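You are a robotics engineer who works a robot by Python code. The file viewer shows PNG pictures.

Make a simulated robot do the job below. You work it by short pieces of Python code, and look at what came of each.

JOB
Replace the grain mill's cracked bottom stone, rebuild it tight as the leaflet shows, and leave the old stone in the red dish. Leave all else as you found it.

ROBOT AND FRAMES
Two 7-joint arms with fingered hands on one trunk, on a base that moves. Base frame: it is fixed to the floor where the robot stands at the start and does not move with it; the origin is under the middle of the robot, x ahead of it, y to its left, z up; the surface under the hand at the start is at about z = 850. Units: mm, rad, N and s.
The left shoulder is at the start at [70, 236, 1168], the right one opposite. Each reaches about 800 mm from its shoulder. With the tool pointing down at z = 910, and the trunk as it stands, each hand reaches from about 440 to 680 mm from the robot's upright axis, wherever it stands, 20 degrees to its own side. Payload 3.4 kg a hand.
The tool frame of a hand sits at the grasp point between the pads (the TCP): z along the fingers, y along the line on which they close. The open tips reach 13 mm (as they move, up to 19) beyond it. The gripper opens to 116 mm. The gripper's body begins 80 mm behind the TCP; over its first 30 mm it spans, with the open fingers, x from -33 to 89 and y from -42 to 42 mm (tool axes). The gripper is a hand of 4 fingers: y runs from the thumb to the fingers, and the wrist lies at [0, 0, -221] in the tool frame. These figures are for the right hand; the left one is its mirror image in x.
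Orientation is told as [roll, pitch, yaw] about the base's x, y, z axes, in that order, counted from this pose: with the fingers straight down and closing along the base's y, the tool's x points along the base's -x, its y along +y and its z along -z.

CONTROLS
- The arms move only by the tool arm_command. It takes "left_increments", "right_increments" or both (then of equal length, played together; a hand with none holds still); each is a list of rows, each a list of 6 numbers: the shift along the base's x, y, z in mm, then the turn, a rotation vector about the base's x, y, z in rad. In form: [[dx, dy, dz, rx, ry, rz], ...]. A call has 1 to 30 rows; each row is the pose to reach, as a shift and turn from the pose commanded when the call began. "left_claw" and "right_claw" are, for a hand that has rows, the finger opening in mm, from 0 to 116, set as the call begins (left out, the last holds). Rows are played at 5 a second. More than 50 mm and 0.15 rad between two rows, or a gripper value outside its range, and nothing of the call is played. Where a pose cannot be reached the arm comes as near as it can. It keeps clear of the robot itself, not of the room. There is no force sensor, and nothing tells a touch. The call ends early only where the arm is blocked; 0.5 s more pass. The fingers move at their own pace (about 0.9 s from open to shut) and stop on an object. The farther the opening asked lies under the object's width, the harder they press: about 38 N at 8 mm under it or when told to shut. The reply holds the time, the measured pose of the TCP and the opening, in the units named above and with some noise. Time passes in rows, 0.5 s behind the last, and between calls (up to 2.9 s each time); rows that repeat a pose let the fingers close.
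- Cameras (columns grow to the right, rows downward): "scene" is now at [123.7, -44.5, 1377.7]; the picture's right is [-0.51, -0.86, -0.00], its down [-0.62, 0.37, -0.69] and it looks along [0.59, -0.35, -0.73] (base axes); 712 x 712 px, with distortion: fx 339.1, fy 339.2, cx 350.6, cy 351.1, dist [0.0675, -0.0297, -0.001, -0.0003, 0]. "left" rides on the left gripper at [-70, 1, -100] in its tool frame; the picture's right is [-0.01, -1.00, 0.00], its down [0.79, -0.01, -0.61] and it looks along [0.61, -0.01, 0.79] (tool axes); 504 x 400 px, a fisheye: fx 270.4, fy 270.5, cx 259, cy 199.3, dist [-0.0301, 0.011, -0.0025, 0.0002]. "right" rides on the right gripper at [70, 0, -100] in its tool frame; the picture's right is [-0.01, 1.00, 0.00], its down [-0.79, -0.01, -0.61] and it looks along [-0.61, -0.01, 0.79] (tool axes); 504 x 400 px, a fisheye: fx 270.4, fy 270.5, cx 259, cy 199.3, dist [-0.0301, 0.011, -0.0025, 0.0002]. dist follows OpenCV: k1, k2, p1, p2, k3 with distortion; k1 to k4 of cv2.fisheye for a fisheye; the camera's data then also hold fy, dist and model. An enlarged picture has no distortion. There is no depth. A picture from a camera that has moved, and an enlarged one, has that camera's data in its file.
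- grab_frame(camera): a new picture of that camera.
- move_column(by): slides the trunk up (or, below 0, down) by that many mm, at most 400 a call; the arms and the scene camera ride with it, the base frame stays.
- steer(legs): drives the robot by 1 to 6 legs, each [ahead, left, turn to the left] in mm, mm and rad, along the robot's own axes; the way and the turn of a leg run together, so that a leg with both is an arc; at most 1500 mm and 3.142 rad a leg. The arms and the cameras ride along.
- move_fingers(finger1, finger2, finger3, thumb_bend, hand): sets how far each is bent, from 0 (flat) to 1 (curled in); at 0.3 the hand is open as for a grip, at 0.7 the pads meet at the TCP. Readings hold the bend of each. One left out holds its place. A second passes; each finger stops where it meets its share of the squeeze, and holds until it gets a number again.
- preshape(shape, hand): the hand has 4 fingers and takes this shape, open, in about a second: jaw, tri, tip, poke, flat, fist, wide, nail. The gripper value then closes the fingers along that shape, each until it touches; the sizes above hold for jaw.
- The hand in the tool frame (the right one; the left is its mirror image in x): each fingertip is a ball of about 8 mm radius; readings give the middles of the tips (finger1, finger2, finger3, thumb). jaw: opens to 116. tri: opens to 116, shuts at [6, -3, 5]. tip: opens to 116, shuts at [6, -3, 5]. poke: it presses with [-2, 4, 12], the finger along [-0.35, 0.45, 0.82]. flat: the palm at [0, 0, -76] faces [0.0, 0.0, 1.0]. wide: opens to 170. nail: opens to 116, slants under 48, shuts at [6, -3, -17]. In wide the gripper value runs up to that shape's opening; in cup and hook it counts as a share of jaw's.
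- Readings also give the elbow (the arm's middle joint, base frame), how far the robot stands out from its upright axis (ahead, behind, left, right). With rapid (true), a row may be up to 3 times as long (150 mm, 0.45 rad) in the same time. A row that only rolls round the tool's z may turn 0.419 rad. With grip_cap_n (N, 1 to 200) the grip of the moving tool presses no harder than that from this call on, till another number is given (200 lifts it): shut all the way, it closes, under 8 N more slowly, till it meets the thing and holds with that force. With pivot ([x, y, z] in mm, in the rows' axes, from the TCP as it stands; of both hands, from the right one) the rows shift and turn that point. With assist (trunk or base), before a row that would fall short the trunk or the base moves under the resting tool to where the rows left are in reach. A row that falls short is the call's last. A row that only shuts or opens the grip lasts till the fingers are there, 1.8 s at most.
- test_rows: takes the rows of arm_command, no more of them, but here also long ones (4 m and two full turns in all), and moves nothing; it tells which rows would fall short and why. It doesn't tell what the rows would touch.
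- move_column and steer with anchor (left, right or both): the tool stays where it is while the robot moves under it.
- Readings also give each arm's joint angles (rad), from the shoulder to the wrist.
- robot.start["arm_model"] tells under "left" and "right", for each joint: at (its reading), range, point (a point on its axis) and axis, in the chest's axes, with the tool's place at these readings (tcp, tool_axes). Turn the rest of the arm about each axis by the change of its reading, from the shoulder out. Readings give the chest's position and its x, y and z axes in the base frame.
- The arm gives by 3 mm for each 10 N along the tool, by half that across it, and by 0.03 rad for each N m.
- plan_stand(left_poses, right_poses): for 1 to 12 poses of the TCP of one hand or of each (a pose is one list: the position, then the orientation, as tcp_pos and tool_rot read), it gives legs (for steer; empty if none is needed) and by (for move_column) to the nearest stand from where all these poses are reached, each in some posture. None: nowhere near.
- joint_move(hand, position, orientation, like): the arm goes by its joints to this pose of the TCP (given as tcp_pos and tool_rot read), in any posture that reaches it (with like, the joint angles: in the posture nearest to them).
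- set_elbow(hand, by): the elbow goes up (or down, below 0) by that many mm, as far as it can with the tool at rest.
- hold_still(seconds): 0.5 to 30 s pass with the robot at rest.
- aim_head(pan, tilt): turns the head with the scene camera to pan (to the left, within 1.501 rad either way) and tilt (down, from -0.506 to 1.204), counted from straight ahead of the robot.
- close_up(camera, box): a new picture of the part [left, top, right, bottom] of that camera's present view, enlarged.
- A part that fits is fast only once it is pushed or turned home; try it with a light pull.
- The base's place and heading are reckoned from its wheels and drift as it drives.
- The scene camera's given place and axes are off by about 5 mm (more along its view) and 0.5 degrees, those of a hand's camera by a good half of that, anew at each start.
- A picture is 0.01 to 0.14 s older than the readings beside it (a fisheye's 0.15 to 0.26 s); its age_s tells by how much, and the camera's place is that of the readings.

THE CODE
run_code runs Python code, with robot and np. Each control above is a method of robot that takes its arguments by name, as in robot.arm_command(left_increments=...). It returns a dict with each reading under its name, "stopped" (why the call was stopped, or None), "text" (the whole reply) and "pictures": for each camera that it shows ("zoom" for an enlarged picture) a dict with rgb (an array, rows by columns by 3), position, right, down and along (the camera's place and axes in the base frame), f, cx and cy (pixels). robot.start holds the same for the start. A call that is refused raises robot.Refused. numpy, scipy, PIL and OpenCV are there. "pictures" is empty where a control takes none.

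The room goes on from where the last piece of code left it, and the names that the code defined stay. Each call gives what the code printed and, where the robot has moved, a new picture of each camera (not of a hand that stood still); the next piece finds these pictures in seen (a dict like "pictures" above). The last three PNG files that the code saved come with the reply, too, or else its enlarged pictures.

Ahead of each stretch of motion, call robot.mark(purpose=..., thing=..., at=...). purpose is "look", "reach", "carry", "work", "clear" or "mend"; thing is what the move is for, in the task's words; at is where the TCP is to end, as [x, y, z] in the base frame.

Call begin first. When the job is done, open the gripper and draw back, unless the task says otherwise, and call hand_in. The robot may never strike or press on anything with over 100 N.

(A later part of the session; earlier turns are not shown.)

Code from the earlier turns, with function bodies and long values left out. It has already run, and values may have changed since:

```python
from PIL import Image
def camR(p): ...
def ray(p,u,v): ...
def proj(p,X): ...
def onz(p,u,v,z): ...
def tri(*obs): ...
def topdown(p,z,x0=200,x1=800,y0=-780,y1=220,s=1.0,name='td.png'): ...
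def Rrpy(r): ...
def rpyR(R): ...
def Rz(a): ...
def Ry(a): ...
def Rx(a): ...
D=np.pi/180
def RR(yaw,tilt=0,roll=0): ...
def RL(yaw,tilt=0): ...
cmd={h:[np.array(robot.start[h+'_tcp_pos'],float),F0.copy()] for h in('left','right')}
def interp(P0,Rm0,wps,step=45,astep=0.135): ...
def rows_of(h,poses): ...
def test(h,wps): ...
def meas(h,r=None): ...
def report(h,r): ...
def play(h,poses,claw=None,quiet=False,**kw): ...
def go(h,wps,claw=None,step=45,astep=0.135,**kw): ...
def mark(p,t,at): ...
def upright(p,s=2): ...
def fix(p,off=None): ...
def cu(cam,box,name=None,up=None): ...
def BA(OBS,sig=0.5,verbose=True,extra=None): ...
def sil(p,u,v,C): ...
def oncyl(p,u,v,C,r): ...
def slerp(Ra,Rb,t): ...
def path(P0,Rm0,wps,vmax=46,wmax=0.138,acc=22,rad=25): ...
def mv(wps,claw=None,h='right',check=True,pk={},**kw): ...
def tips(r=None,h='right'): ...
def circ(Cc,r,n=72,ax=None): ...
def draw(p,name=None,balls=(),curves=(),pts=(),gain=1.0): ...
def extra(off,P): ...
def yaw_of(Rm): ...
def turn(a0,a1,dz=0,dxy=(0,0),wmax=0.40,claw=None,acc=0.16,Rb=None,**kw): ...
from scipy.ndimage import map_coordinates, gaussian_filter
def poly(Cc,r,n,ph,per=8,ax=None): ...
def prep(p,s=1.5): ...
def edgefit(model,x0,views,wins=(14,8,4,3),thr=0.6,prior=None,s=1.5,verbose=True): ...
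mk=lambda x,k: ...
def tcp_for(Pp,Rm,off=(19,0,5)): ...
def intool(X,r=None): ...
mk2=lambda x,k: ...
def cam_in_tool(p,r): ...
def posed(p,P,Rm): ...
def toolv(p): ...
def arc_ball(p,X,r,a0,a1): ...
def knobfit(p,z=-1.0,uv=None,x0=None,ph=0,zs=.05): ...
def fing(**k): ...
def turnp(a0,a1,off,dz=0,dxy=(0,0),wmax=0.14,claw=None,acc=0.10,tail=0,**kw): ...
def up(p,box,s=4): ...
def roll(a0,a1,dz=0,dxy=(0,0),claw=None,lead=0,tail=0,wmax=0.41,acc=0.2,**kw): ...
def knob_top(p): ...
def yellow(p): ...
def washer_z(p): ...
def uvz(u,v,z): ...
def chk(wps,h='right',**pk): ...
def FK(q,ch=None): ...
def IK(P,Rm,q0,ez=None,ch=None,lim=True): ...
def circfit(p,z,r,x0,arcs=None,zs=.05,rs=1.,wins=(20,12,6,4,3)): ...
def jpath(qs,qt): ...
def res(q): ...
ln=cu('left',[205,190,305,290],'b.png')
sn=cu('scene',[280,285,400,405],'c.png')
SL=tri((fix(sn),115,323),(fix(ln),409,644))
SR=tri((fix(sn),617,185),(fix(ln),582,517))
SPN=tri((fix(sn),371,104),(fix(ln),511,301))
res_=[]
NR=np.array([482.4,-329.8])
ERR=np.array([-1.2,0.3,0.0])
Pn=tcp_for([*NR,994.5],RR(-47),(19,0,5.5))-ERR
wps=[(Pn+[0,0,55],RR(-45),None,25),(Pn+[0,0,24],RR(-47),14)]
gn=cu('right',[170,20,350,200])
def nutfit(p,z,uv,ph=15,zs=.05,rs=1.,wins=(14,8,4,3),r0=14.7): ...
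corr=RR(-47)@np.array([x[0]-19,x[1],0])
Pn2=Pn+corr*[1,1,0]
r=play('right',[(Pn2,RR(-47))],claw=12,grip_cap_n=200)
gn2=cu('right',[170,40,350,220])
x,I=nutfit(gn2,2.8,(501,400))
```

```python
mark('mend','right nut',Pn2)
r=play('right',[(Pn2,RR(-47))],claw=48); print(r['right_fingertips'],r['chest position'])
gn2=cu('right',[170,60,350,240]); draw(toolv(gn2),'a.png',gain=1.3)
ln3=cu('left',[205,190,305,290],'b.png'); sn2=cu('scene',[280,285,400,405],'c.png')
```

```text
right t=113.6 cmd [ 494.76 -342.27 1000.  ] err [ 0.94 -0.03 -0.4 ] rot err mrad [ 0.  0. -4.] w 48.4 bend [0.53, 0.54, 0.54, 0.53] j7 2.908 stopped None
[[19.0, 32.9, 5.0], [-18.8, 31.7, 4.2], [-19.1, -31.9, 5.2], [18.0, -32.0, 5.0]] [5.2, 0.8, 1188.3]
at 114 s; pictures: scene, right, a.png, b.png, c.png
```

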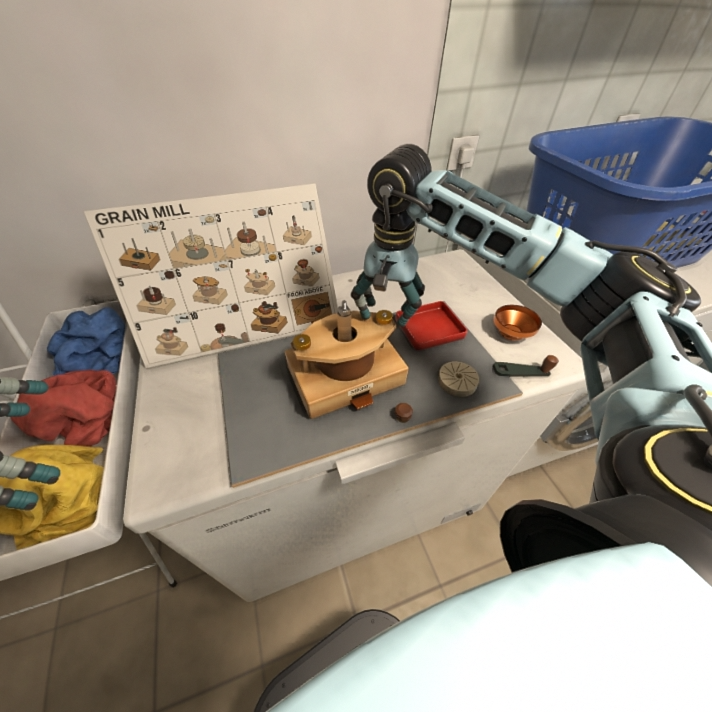

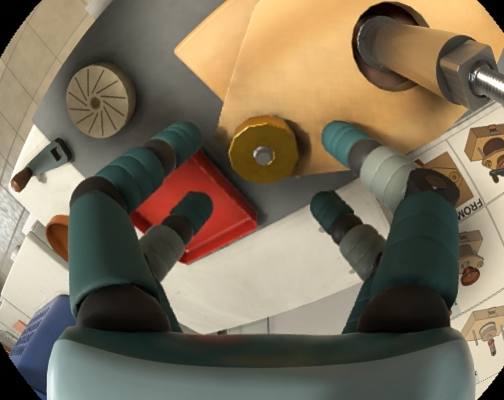

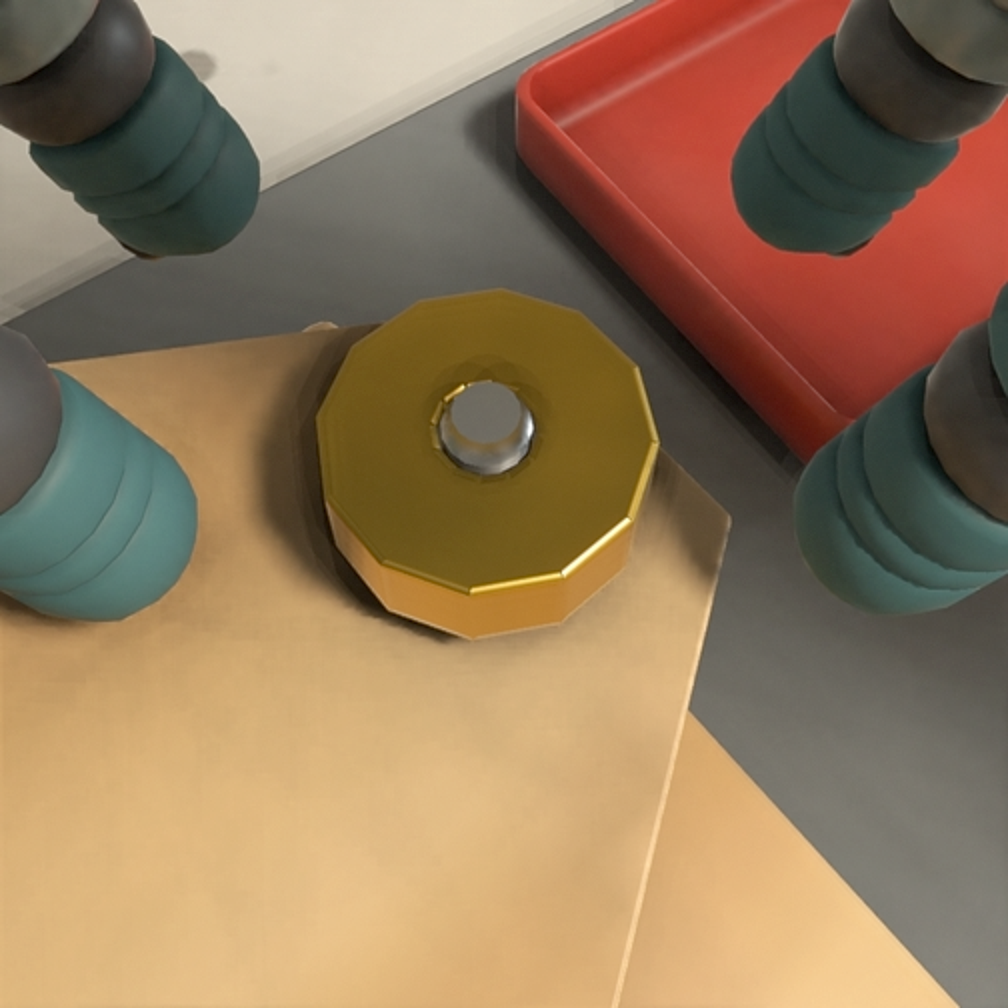

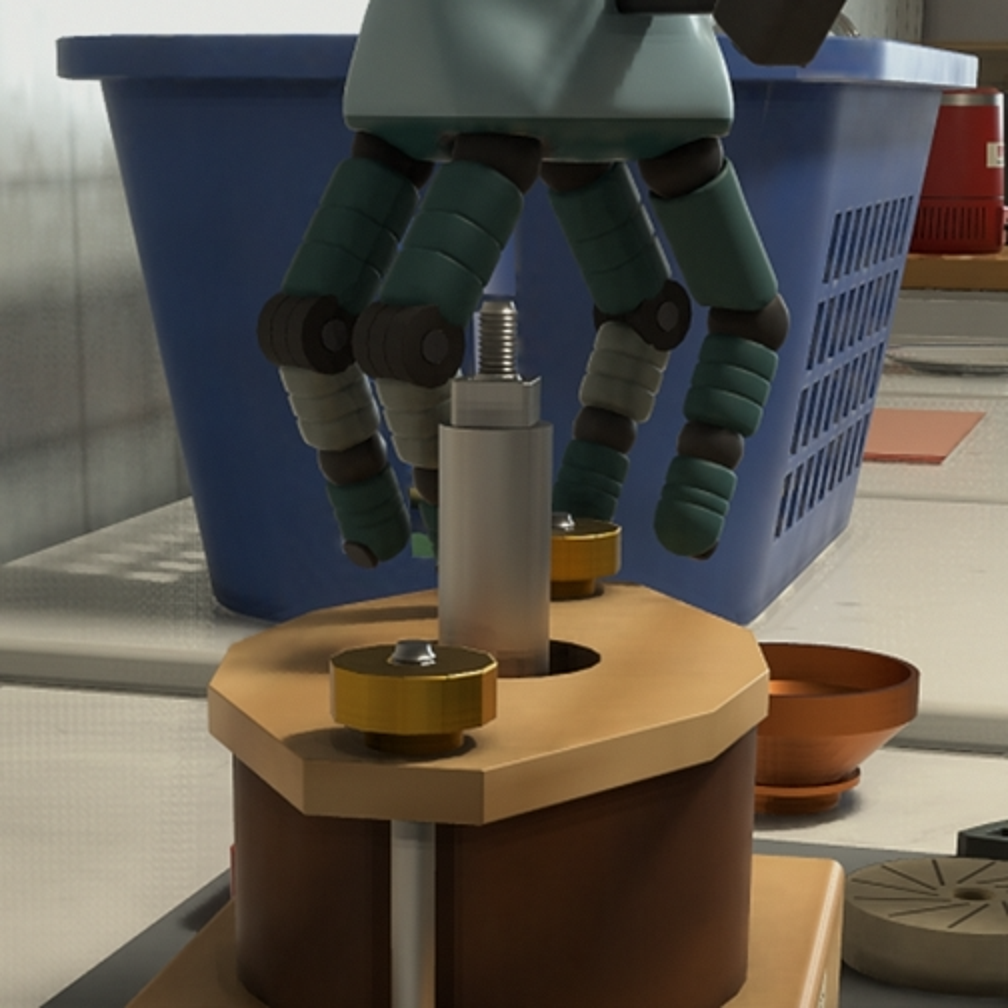

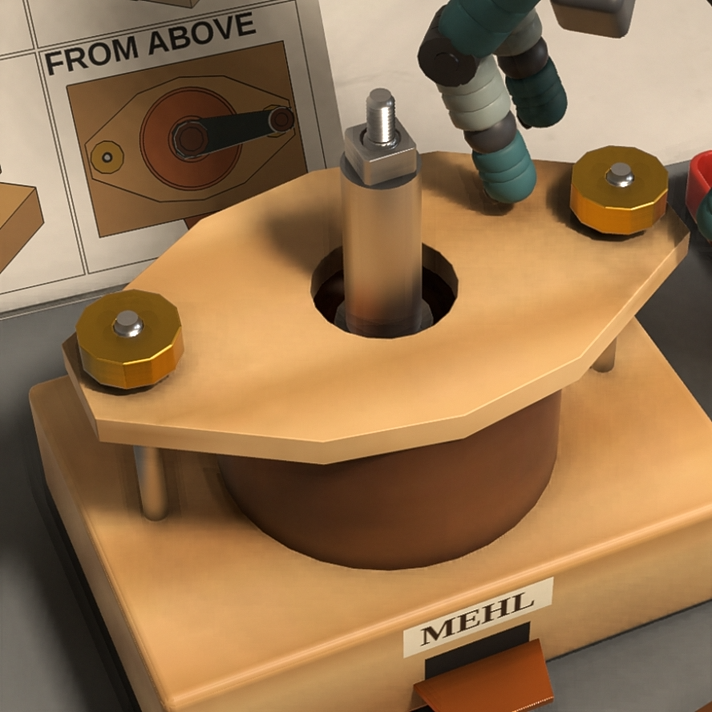

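```python
SL=tri((fix(sn2),127,319),(fix(ln3),414,643)); SR=tri((fix(sn2),621,170),(fix(ln3),563,516)); SPN=tri((fix(sn2),380,95),(fix(ln3),498,304)); print(SL,SR,SPN)
print('nut top/bot/plate',sil(ln3,620,527,SR[0]),sil(ln3,620,571,SR[0]),sil(ln3,601,588,SR[0]))
print('left nut',sil(ln3,497,662,SL[0]),sil(ln3,497,718,SL[0]),sil(ln3,465,741,SL[0]))
T=tips(); print(T)
l_=cu('left',[222,195,272,245]); draw(l_,'b.png',balls=[(t,8) for t in T],gain=1.4,curves=[circ([*SR[0][:2],997.2],14.7),circ([*SR[0][:2],987.5],14.7)])
for z in (2.5,4.5): x,I=nutfit(gn2,z,(488,432),ph=0,wins=(10,6,4,3))
I.save('a.png')
```

```text
(array([ 506.15, -179.09, 1000.06]), [0.14, 0.14]) (array([ 486.36, -333.51,  999.22]), [1.39, 1.39]) (array([ 496.98, -256.31, 1053.04]), [0.69, 0.69])
nut top/bot/plate (14.3, 995.9) (14.6, 985.5) (10.2, 981.4)
left nut (14.8, 996.7) (15.0, 986.5) (9.3, 982.2)
[[ 506.94 -306.01  994.6 ]
 [ 531.73 -334.56  995.4 ]
 [ 485.26 -377.99  994.4 ]
 [ 459.99 -350.83  994.6 ]]
fit [11.21  0.88 15.11  4.94  2.5 ] n [68] inl 0.75
fit [10.27  1.11 15.19  4.92  4.5 ] n [68] inl 0.88
at 114 s; pictures: b.png, a.png
```

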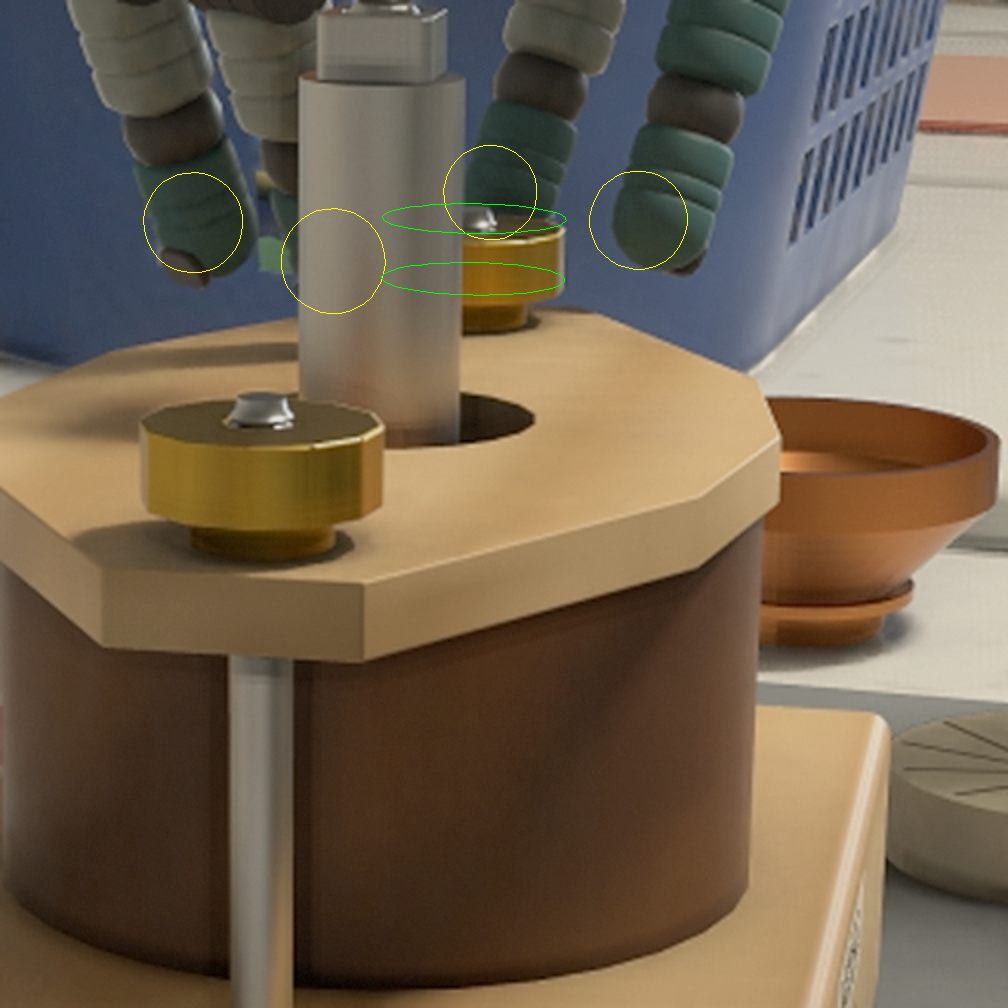

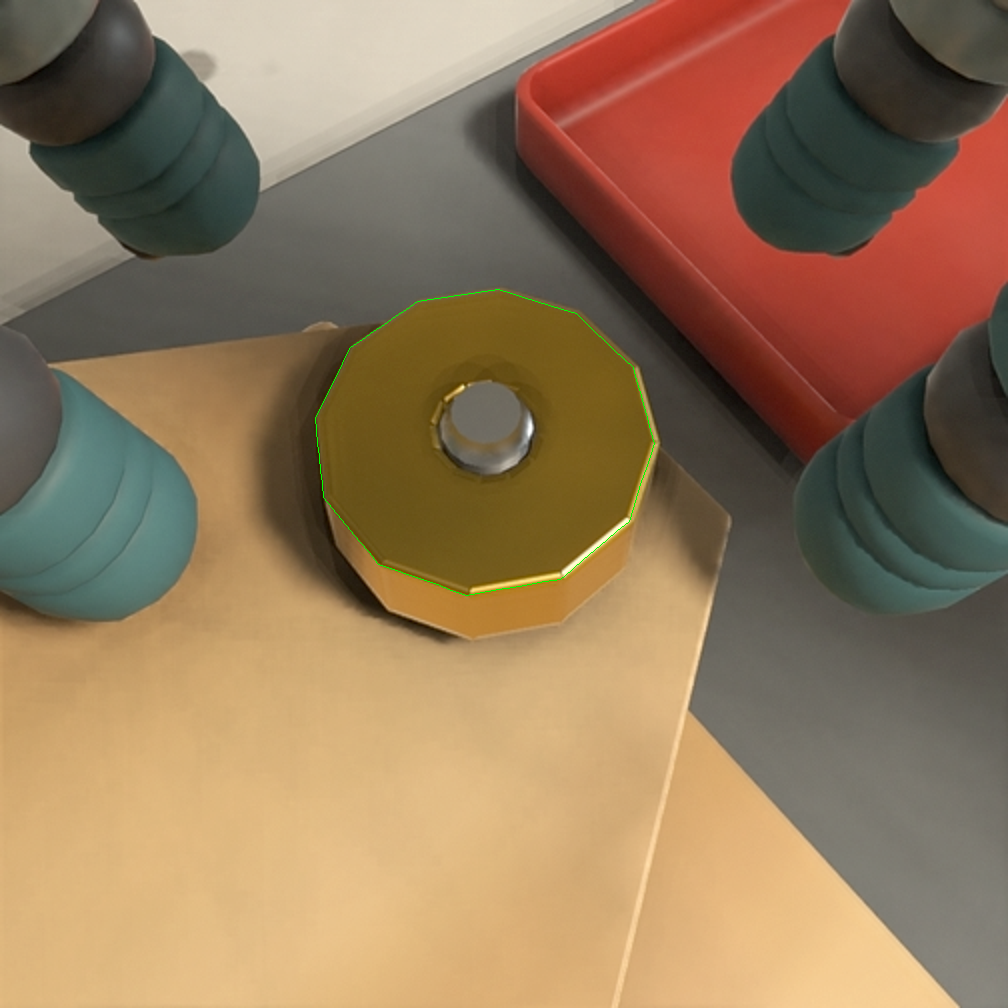

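```python
An=Pn2+RR(-47)@np.array([10.4,1.1,0]); An[2]=997.8; print(An)
r=mv([(An,RR(-47),8)],claw=30)
ga=cu('right',[170,90,350,270]); xa,I=nutfit(ga,2.0,(500,480),ph=5,r0=15.1)
r=play('right',[(An,RR(-47))],claw=4,grip_cap_n=8); print(r['right_fingertips'],r['chest position'])
gb=cu('right',[170,90,350,270]); xb,I=nutfit(gb,2.0,(500,480),ph=5,r0=15.1); I.save('a.png')
l_=cu('left',[222,195,272,245],'b.png')
```

```text
[ 488.47 -333.91  997.8 ]
right t=114.6 cmd [ 488.47 -333.91  997.8 ] err [-0.17  1.11  0.3 ] rot err mrad [-1. -1. -4.] w 25.7 bend [0.67, 0.67, 0.67, 0.61] j7 2.946 stopped None
fit [-0.9   0.01 15.13  5.32  2.  ] n [53] inl 0.81
right t=116.2 cmd [ 488.47 -333.91  997.8 ] err [-0.17  1.11 -0.2 ] rot err mrad [ 0.  0. -4.] w 6.8 bend [0.71, 0.7, 0.7, 0.68] j7 2.944 stopped None
[[19.0, 7.1, 3.3], [-19.8, 7.5, 2.9], [-19.6, -8.3, 3.2], [18.6, -8.3, 3.8]] [5.0, 0.9, 1188.3]
fit [-1.21 -0.1  15.13  5.64  2.  ] n [63] inl 0.62
at 116 s; pictures: scene, right, a.png, b.png
```

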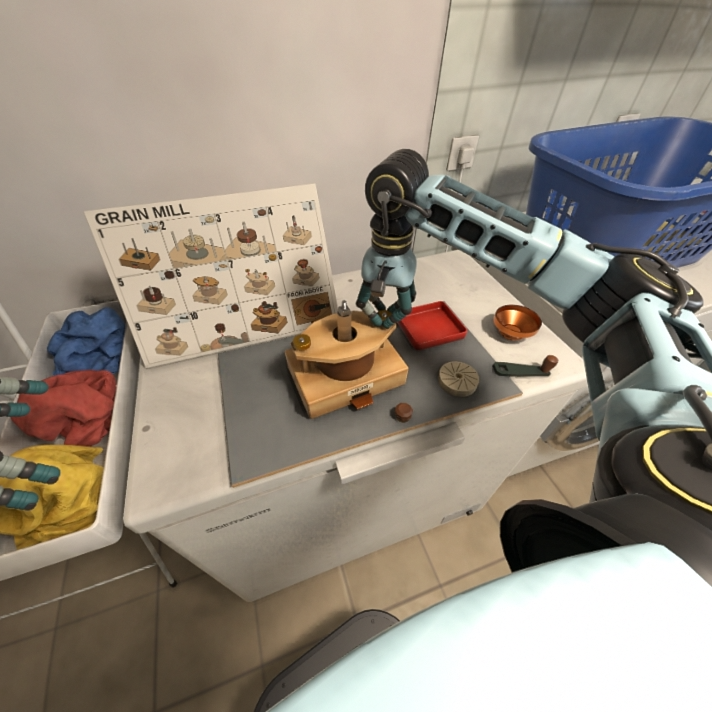

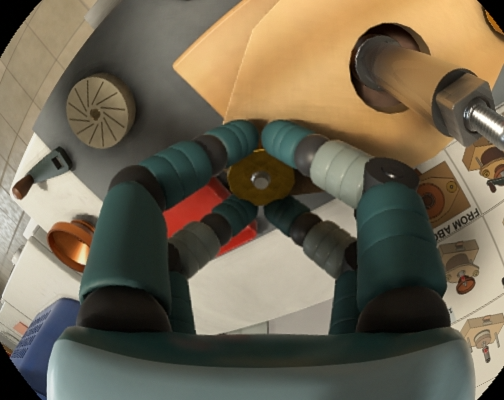

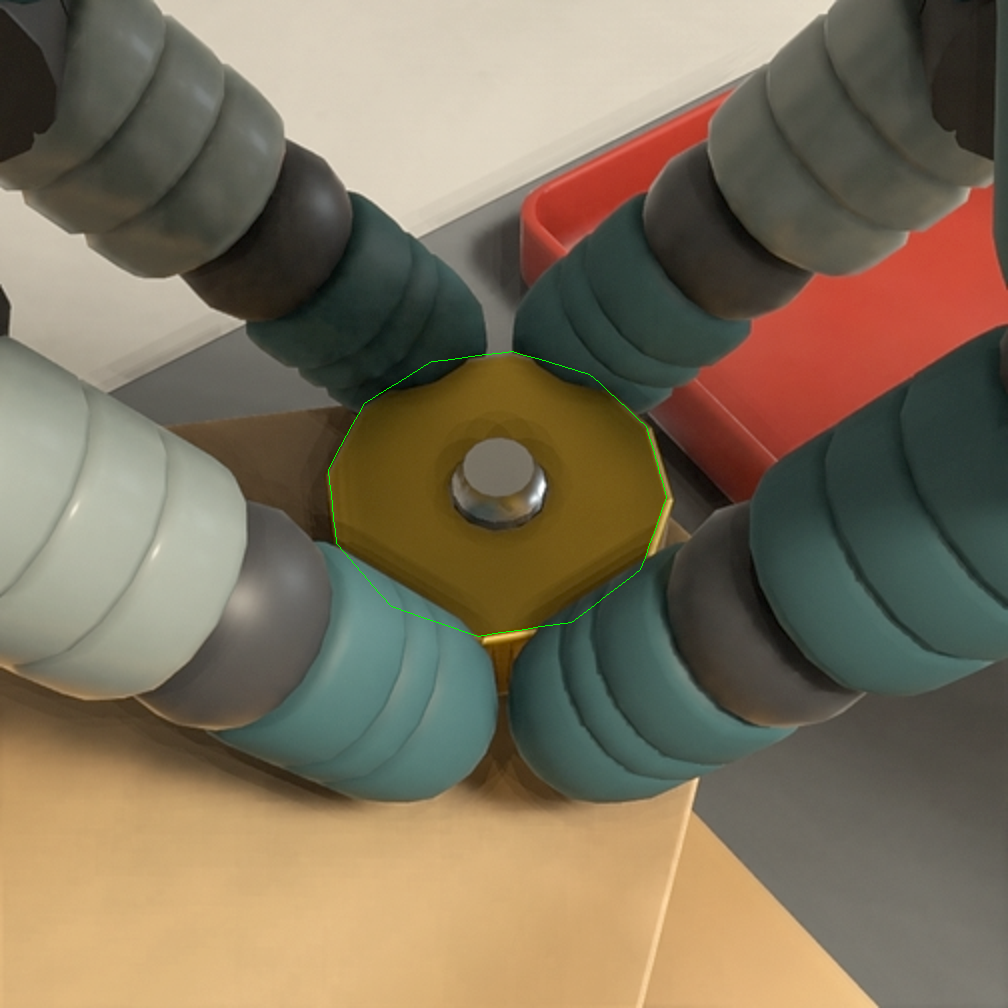

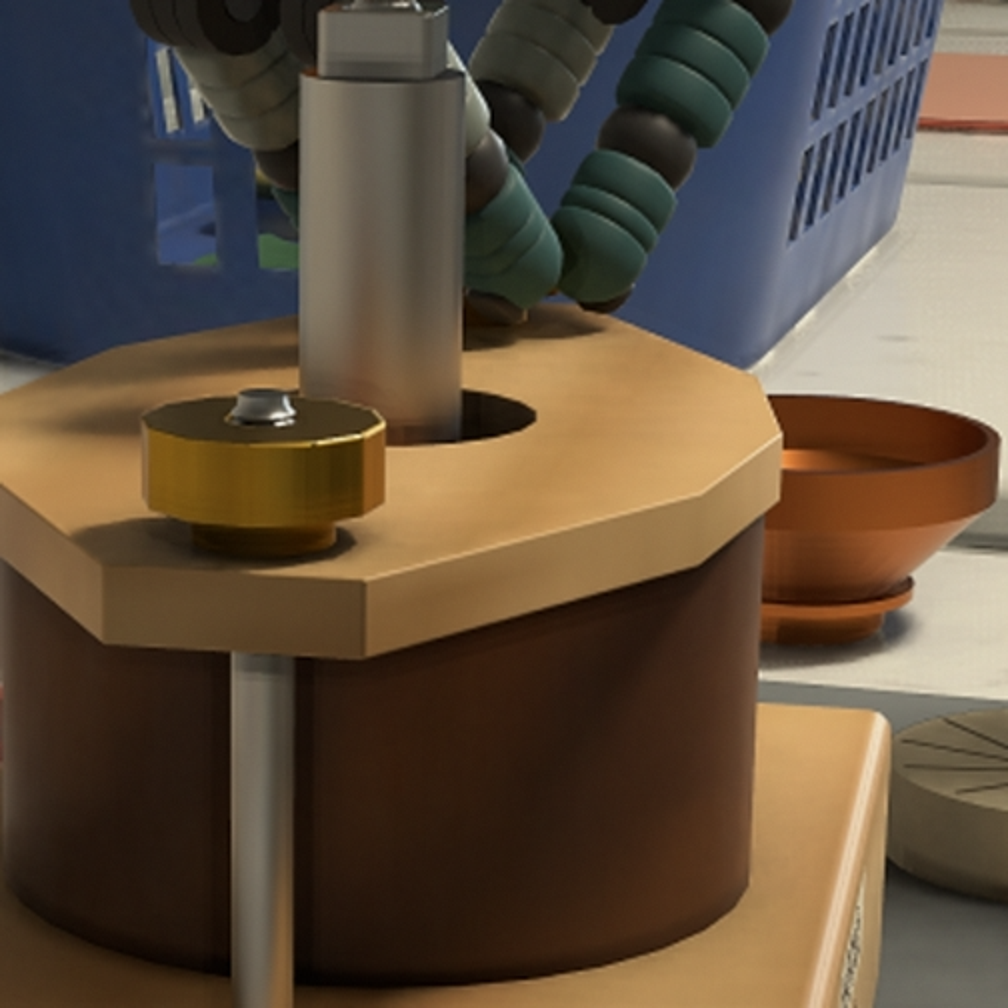

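```python
mark('work','right nut',An)
r=play('right',roll(-47,-27,wmax=0.12,tail=1)); print(r['right_fingertips'],r['chest position'])
gb=cu('right',[170,90,350,270]); xb,I=nutfit(gb,2.0,(500,490),ph=8,r0=15.1); draw(toolv(gb),'a.png',gain=1.3)
l_=cu('left',[222,195,272,245],'b.png')
```

```text
right t=117.8 cmd [ 488.47 -333.91  997.8 ] err [0.03 1.31 0.4 ] rot err mrad [ 2.  2. -4.] w 3.7 bend [0.7, 0.71, 0.7, 0.69] j7 2.597 stopped None
[[18.3, 8.0, 3.7], [-19.1, 6.5, 2.6], [-19.0, -9.0, 4.1], [19.4, -7.5, 4.7]] [3.3, -0.1, 1185.7]
fit [-0.74 -0.24 15.06 10.52  2.  ] n [60] inl 0.69
at 118 s; pictures: scene, right, a.png, b.png
```

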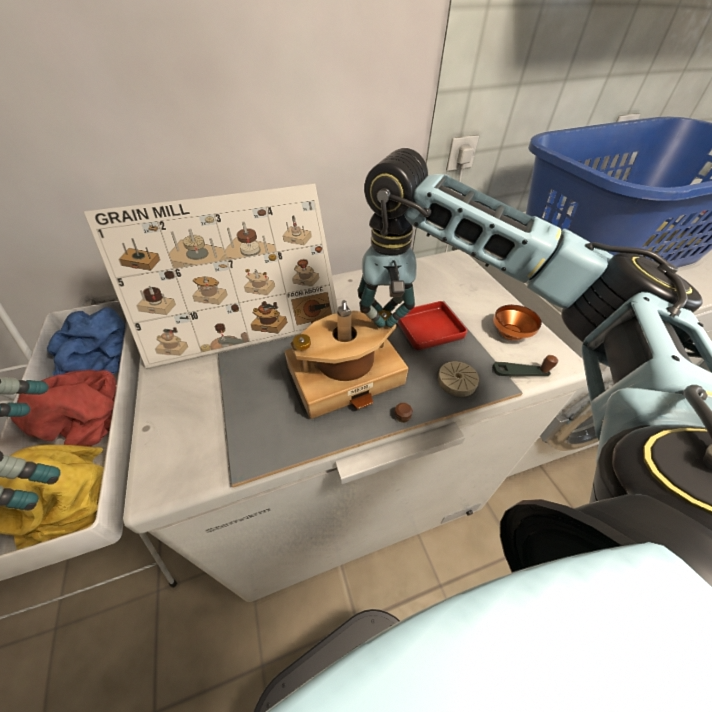

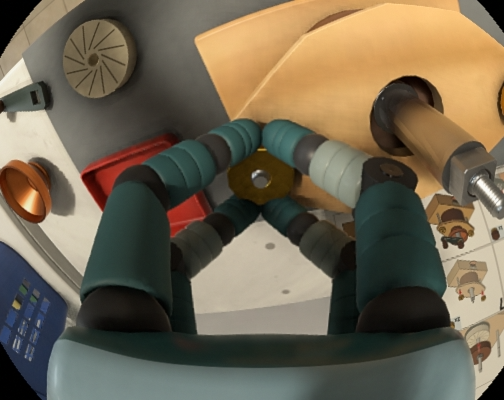

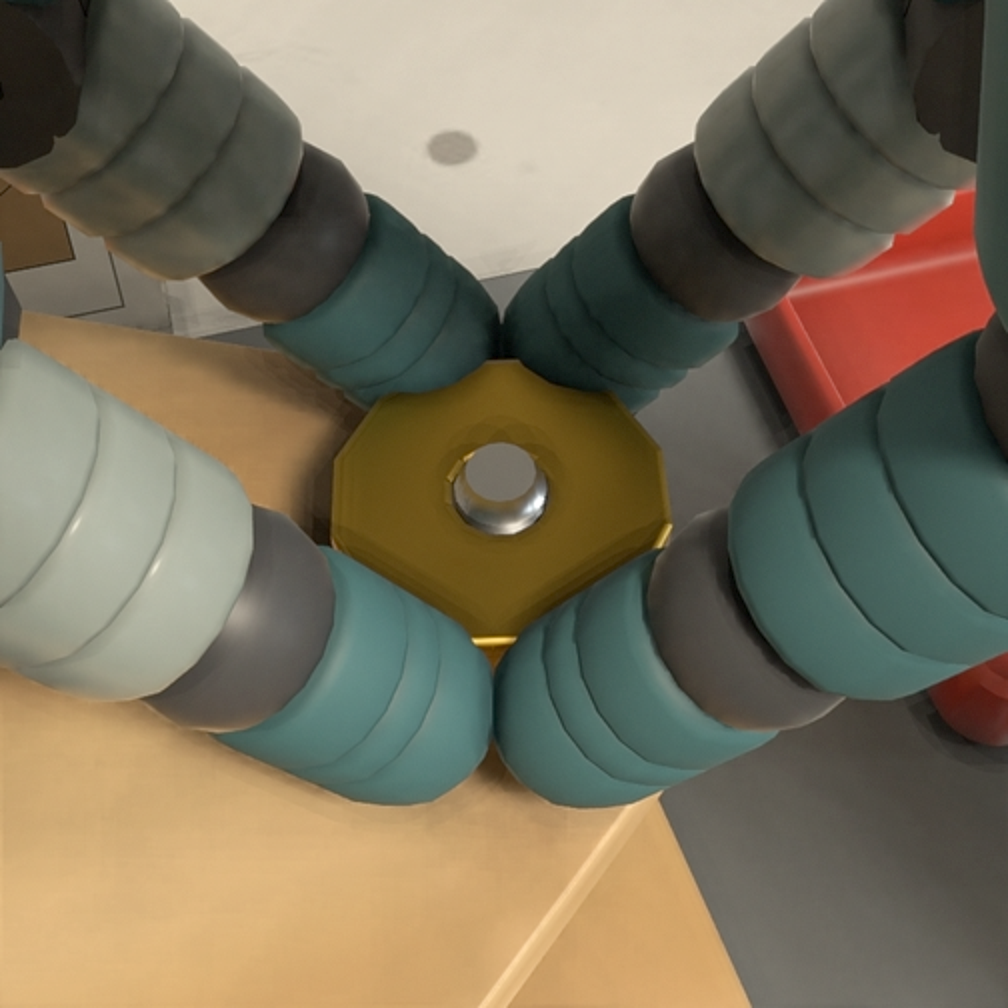

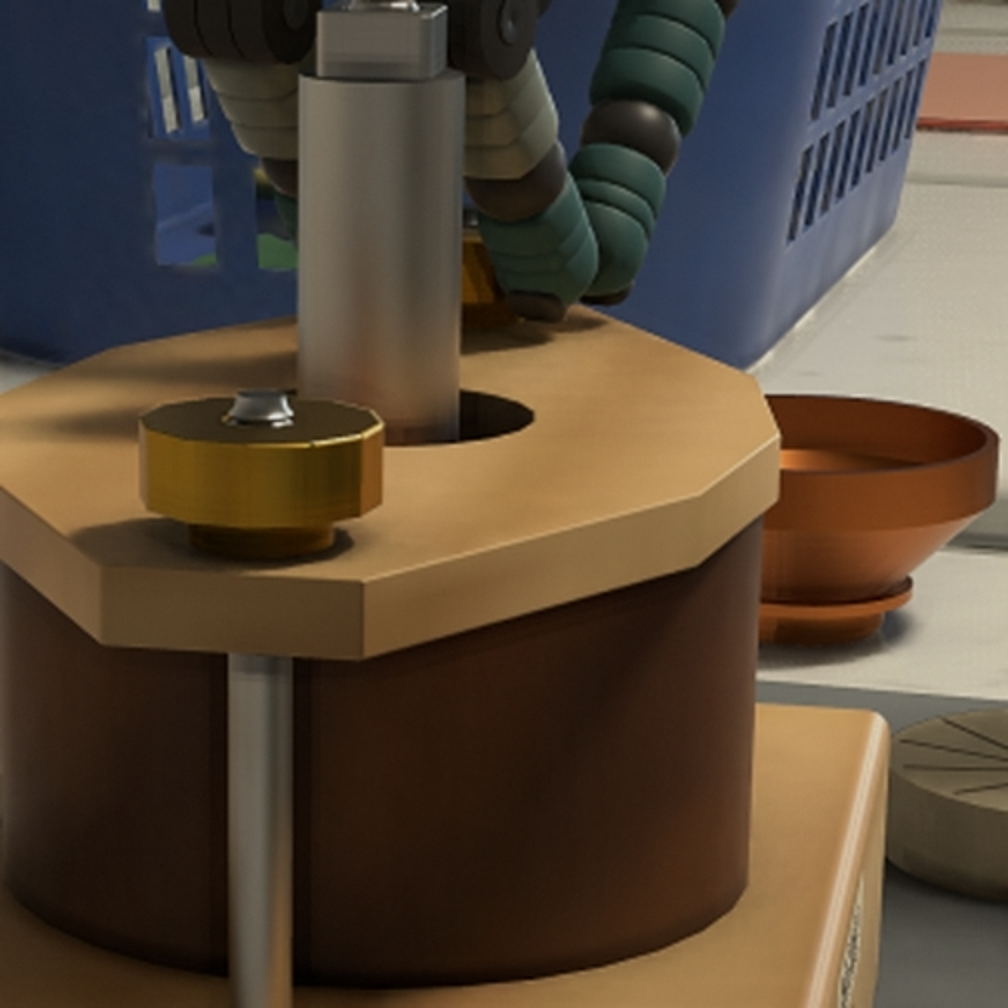

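```python
def nutpic(name=None):
    g=cu('right',[200,120,320,240]); 
    return g
r=play('right',roll(-27,283,dz=0.6,tail=1)); print(r['right_fingertips'])
n1=nutpic()
r=play('right',roll(283,-47,dz=-0.6,lead=1),claw=30); 
n2=nutpic()
r=play('right',roll(-47,283,dz=1.3,lead=1,tail=1),claw=4); print(r['right_fingertips'])
n3=nutpic()
def grid(ps,name,n=2,s=700):
    J=Image.new('RGB',(s*n,s*((len(ps)+n-1)//n)))
    for i,p in enumerate(ps): J.paste((p if isinstance(p,Image.Image) else draw(p,gain=1.3)).resize((s,s)),((i%n)*s,(i//n)*s))
    J.save(name)
l_=cu('left',[222,195,272,245])
grid([n1,n2,n3,l_],'a.png')
```

```text
right t=121.6 cmd [ 488.47 -333.91  998.4 ] err [-0.57 -0.39 -1.2 ] rot err mrad [ 0.  3. -1.] w 4.0 bend [0.7, 0.71, 0.7, 0.69] j7 -2.813 stopped None
[[18.3, 8.0, 3.7], [-18.9, 7.0, 4.0], [-19.0, -9.0, 4.1], [19.4, -7.5, 4.7]]
right t=126.1 cmd [ 488.47 -333.91  997.8 ] err [ 0.23  0.41 -0.7 ] rot err mrad [-7.  0. -2.] w 29.2 bend [0.6, 0.6, 0.6, 0.6] j7 2.944 stopped None
right t=130.8 cmd [ 488.47 -333.91  999.1 ] err [-0.67  0.71  0.1 ] rot err mrad [-2. -0. -0.] w 2.9 bend [0.69, 0.7, 0.69, 0.69] j7 -2.812 stopped None
[[19.6, 9.2, 4.6], [-18.5, 7.4, 4.6], [-19.1, -9.5, 3.6], [19.2, -9.2, 4.3]]
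at 131 s; pictures: scene, right, a.png
```

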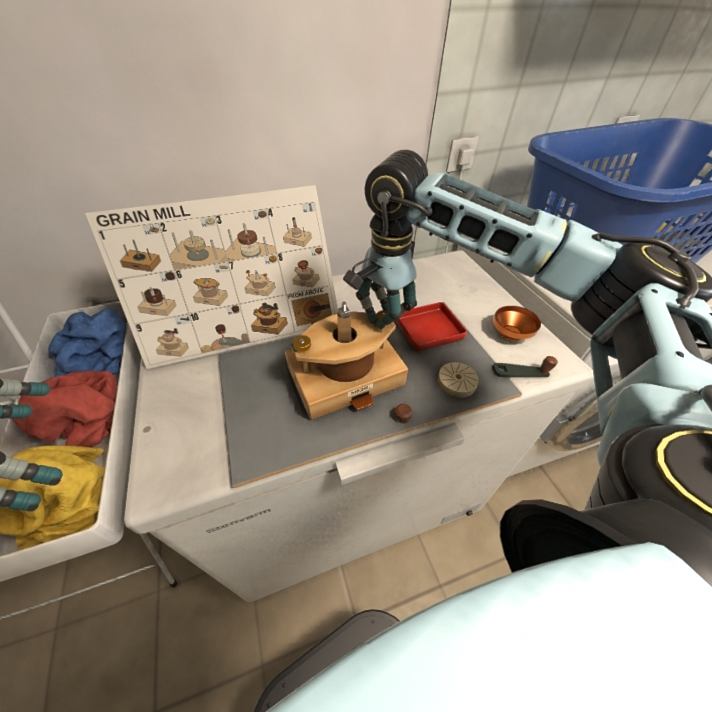

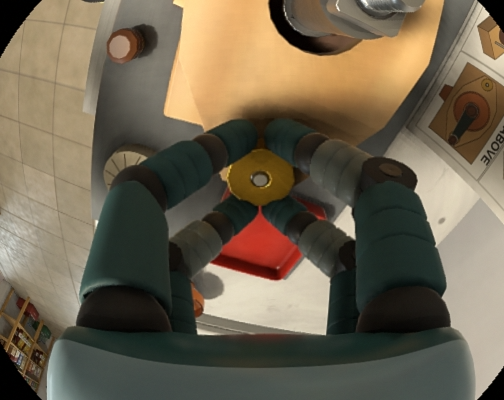

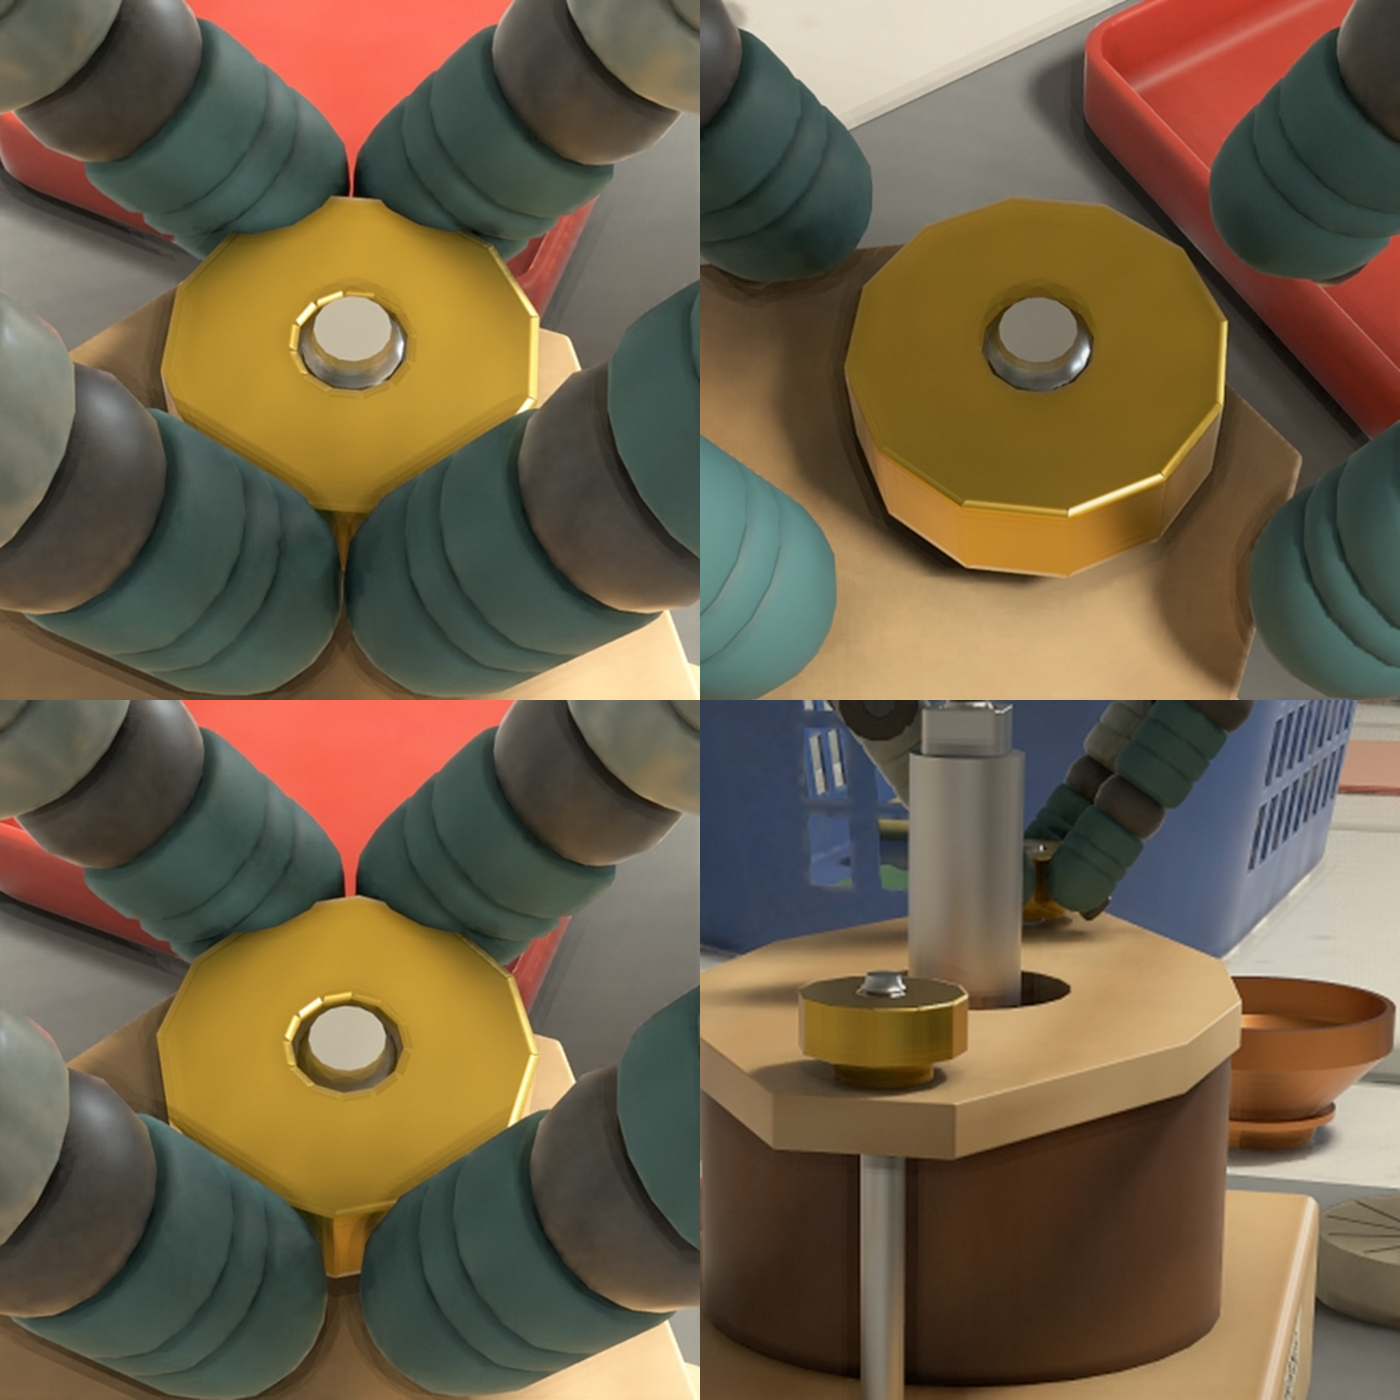

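```python
def stud_prot(p,z=1.0,uv=(500,505)):
    """nut top centre in the tool frame and how far the stud top stands over it"""
    tv=toolv(p); best=None
    for ph in (0,10,20):
        x0=onz(fix(tv),*uv,z); m=lambda x,k:[poly([x[0],x[1],z],x[2],12,x[3]*D,per=6)]
        x=edgefit(m,[x0[0],x0[1],15.1,ph],[tv],prior=[2,2,.3,10],wins=(22,12,6,4),verbose=False)
        uvp=proj(fix(tv),m(x,0)[0]); g=prep(p); 
        sc=np.mean([np.hypot(*[map_coordinates(np.gradient(g[2],axis=a),[uvp[:,1],uvp[:,0]],order=1) for a in (0,1)]).clip(0,3)])
        if best is None or sc>best[0]: best=(sc,x)
    x=best[1]; c=proj(fix(tv),[x[0],x[1],z])[0]
    a=p['rgb'].astype(float); H,W=a.shape[:2]; yy,xx=np.mgrid[:H,:W]
    ref=a[int(c[1])-8:int(c[1])+8,int(c[0])-8:int(c[0])+8].reshape(-1,3).mean(0)
    mk_=(np.abs(a-ref).max(2)<14)&(np.hypot(xx-c[0],yy-c[1])<95)
    from scipy.ndimage import label,binary_opening
    lb,n=label(binary_opening(mk_,iterations=5)); k=lb[int(c[1]),int(c[0])]; mk_=lb==k
    su,sv=xx[mk_].mean(),yy[mk_].mean(); zs=np.linspace(z-6,z+6,121); pv=proj(fix(tv),np.stack([zs*0+x[0],zs*0+x[1],zs],1))[:,1]
    return x, z-np.interp(sv,pv,zs), (round(su-c[0],1),int(mk_.sum()))
for p in (n1,n2,n3): print(stud_prot(p))
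r=play('right',roll(283,-47,dz=-0.2,lead=1),claw=30,quiet=True)
r=play('right',roll(-47,283,dz=2.6,lead=1,tail=1),claw=4); print(r['right_fingertips'])
n4=nutpic(); print(stud_prot(n4)); l_=cu('left',[222,195,272,245]); grid([n4,l_],'a.png')
```

```text
(array([-0.06, -0.63, 15.12, 20.61]), np.float64(2.323027446737766), (np.float64(5.0), 7566))
(array([-0.14,  0.22, 15.47, 21.59]), np.float64(2.0594994466450576), (np.float64(-0.3), 7928))
(array([-0.21, -0.14, 14.99,  3.8 ]), np.float64(0.7312594594413491), (np.float64(5.5), 7349))
right t=140.3 cmd [ 488.47 -333.91 1001.5 ] err [-0.17  0.41  0.7 ] rot err mrad [ 3.  2. -0.] w 3.2 bend [0.7, 0.7, 0.7, 0.69] j7 -2.813 stopped None
[[18.8, 8.3, 3.8], [-19.7, 7.6, 4.2], [-19.5, -9.2, 4.1], [19.0, -8.3, 4.5]]
(array([ 0.32, -0.12, 15.01, 21.31]), np.float64(0.0023548370535170227), (np.float64(5.1), 7308))
at 140 s; pictures: scene, a.png
```

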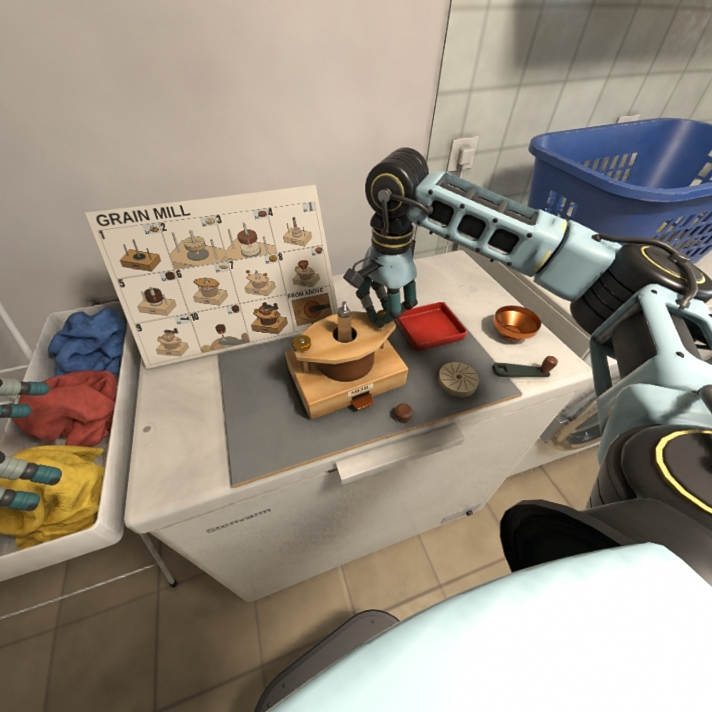

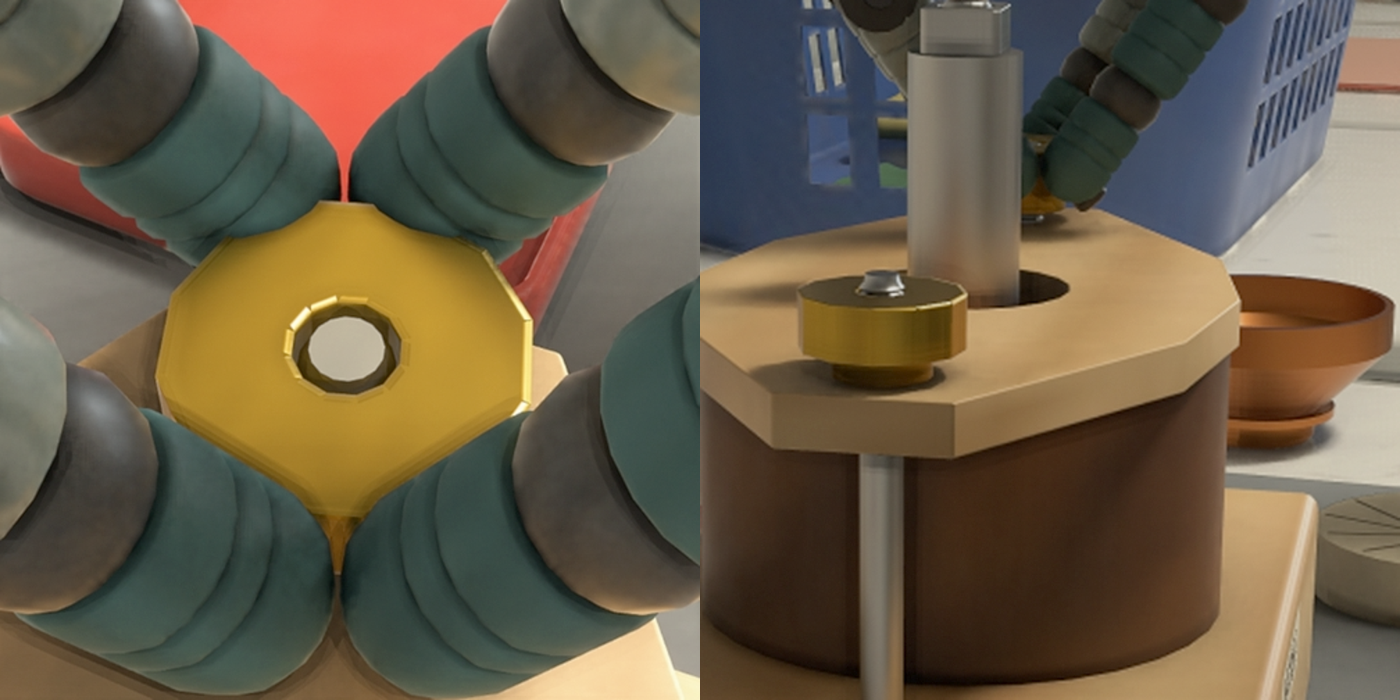

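```python
r=play('right',roll(283,-47,dz=-1.5,lead=1),claw=30,quiet=True)
r=play('right',roll(-47,283,dz=3.0,lead=1,tail=1),claw=4); print(r['right_fingertips'])
n5=nutpic(); print(stud_prot(n5)); l_=cu('left',[222,195,272,245]); grid([n5,l_],'a.png')
```

```text
right t=149.8 cmd [ 488.47 -333.91 1003.  ] err [-0.47 -0.29  0.2 ] rot err mrad [-1.  2. -1.] w 4.3 bend [0.7, 0.7, 0.7, 0.68] j7 -2.812 stopped None
[[19.1, 8.4, 4.3], [-18.2, 9.4, 3.8], [-19.7, -9.0, 3.7], [18.5, -10.5, 4.0]]
(array([ 0.02, -0.84, 15.28,  1.37]), np.float64(-1.1504872943996092), (np.float64(1.9), 5011))
at 150 s; pictures: scene, a.png
```

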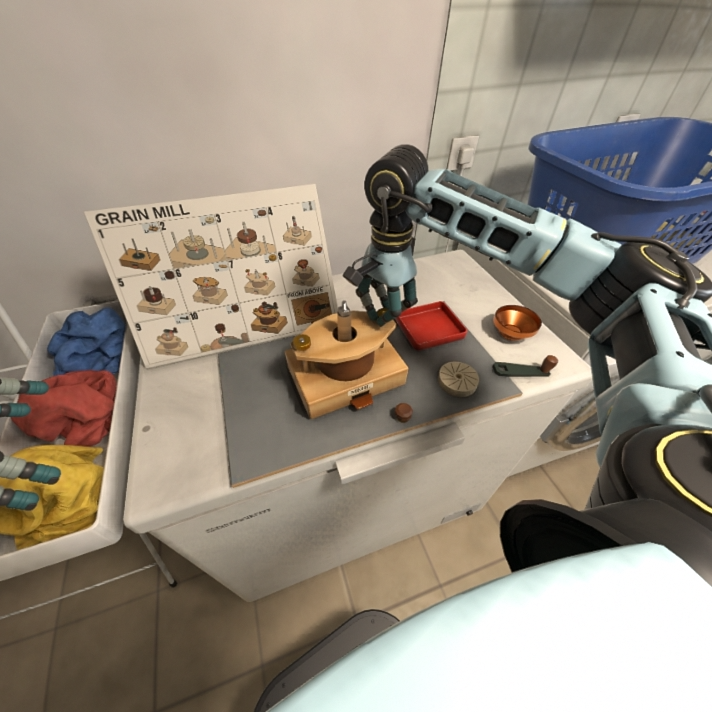

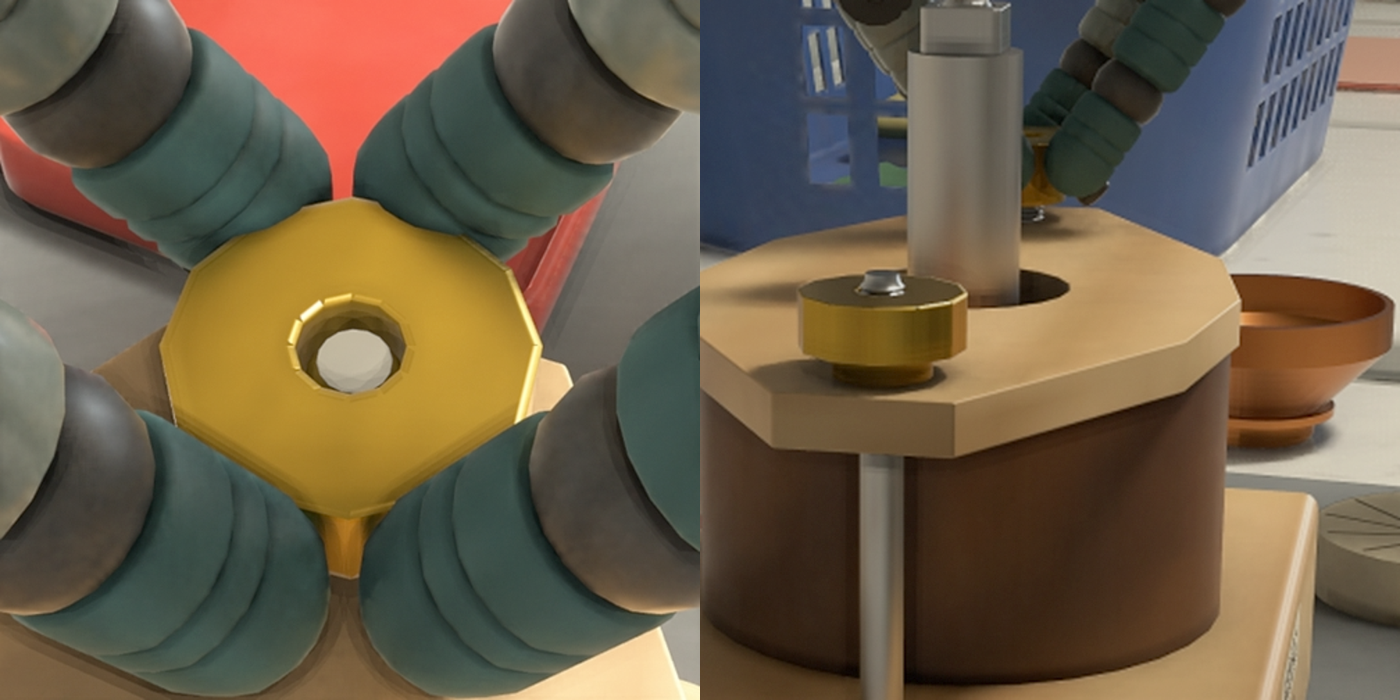

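```python
P0=cmd['right'][0].copy()
r=play('right',[(P0+[0,0,1.5],RR(283)),(P0+[0,0,3],RR(283)),(P0+[0,0,3],RR(283))]); print(r['right_fingertips'])
n6=nutpic(); l_=cu('left',[222,195,272,245]); grid([n6,l_],'a.png')
```

```text
right t=151.0 cmd [ 488.47 -333.91 1006.  ] err [ 0.43 -0.49  0.4 ] rot err mrad [-1.  2. -3.] w 3.8 bend [0.7, 0.7, 0.7, 0.69] j7 -2.81 stopped None
[[18.6, 7.8, 4.5], [-18.4, 7.5, 5.0], [-19.7, -9.0, 3.7], [19.0, -9.3, 4.0]]
at 151 s; pictures: scene, right, a.png
```

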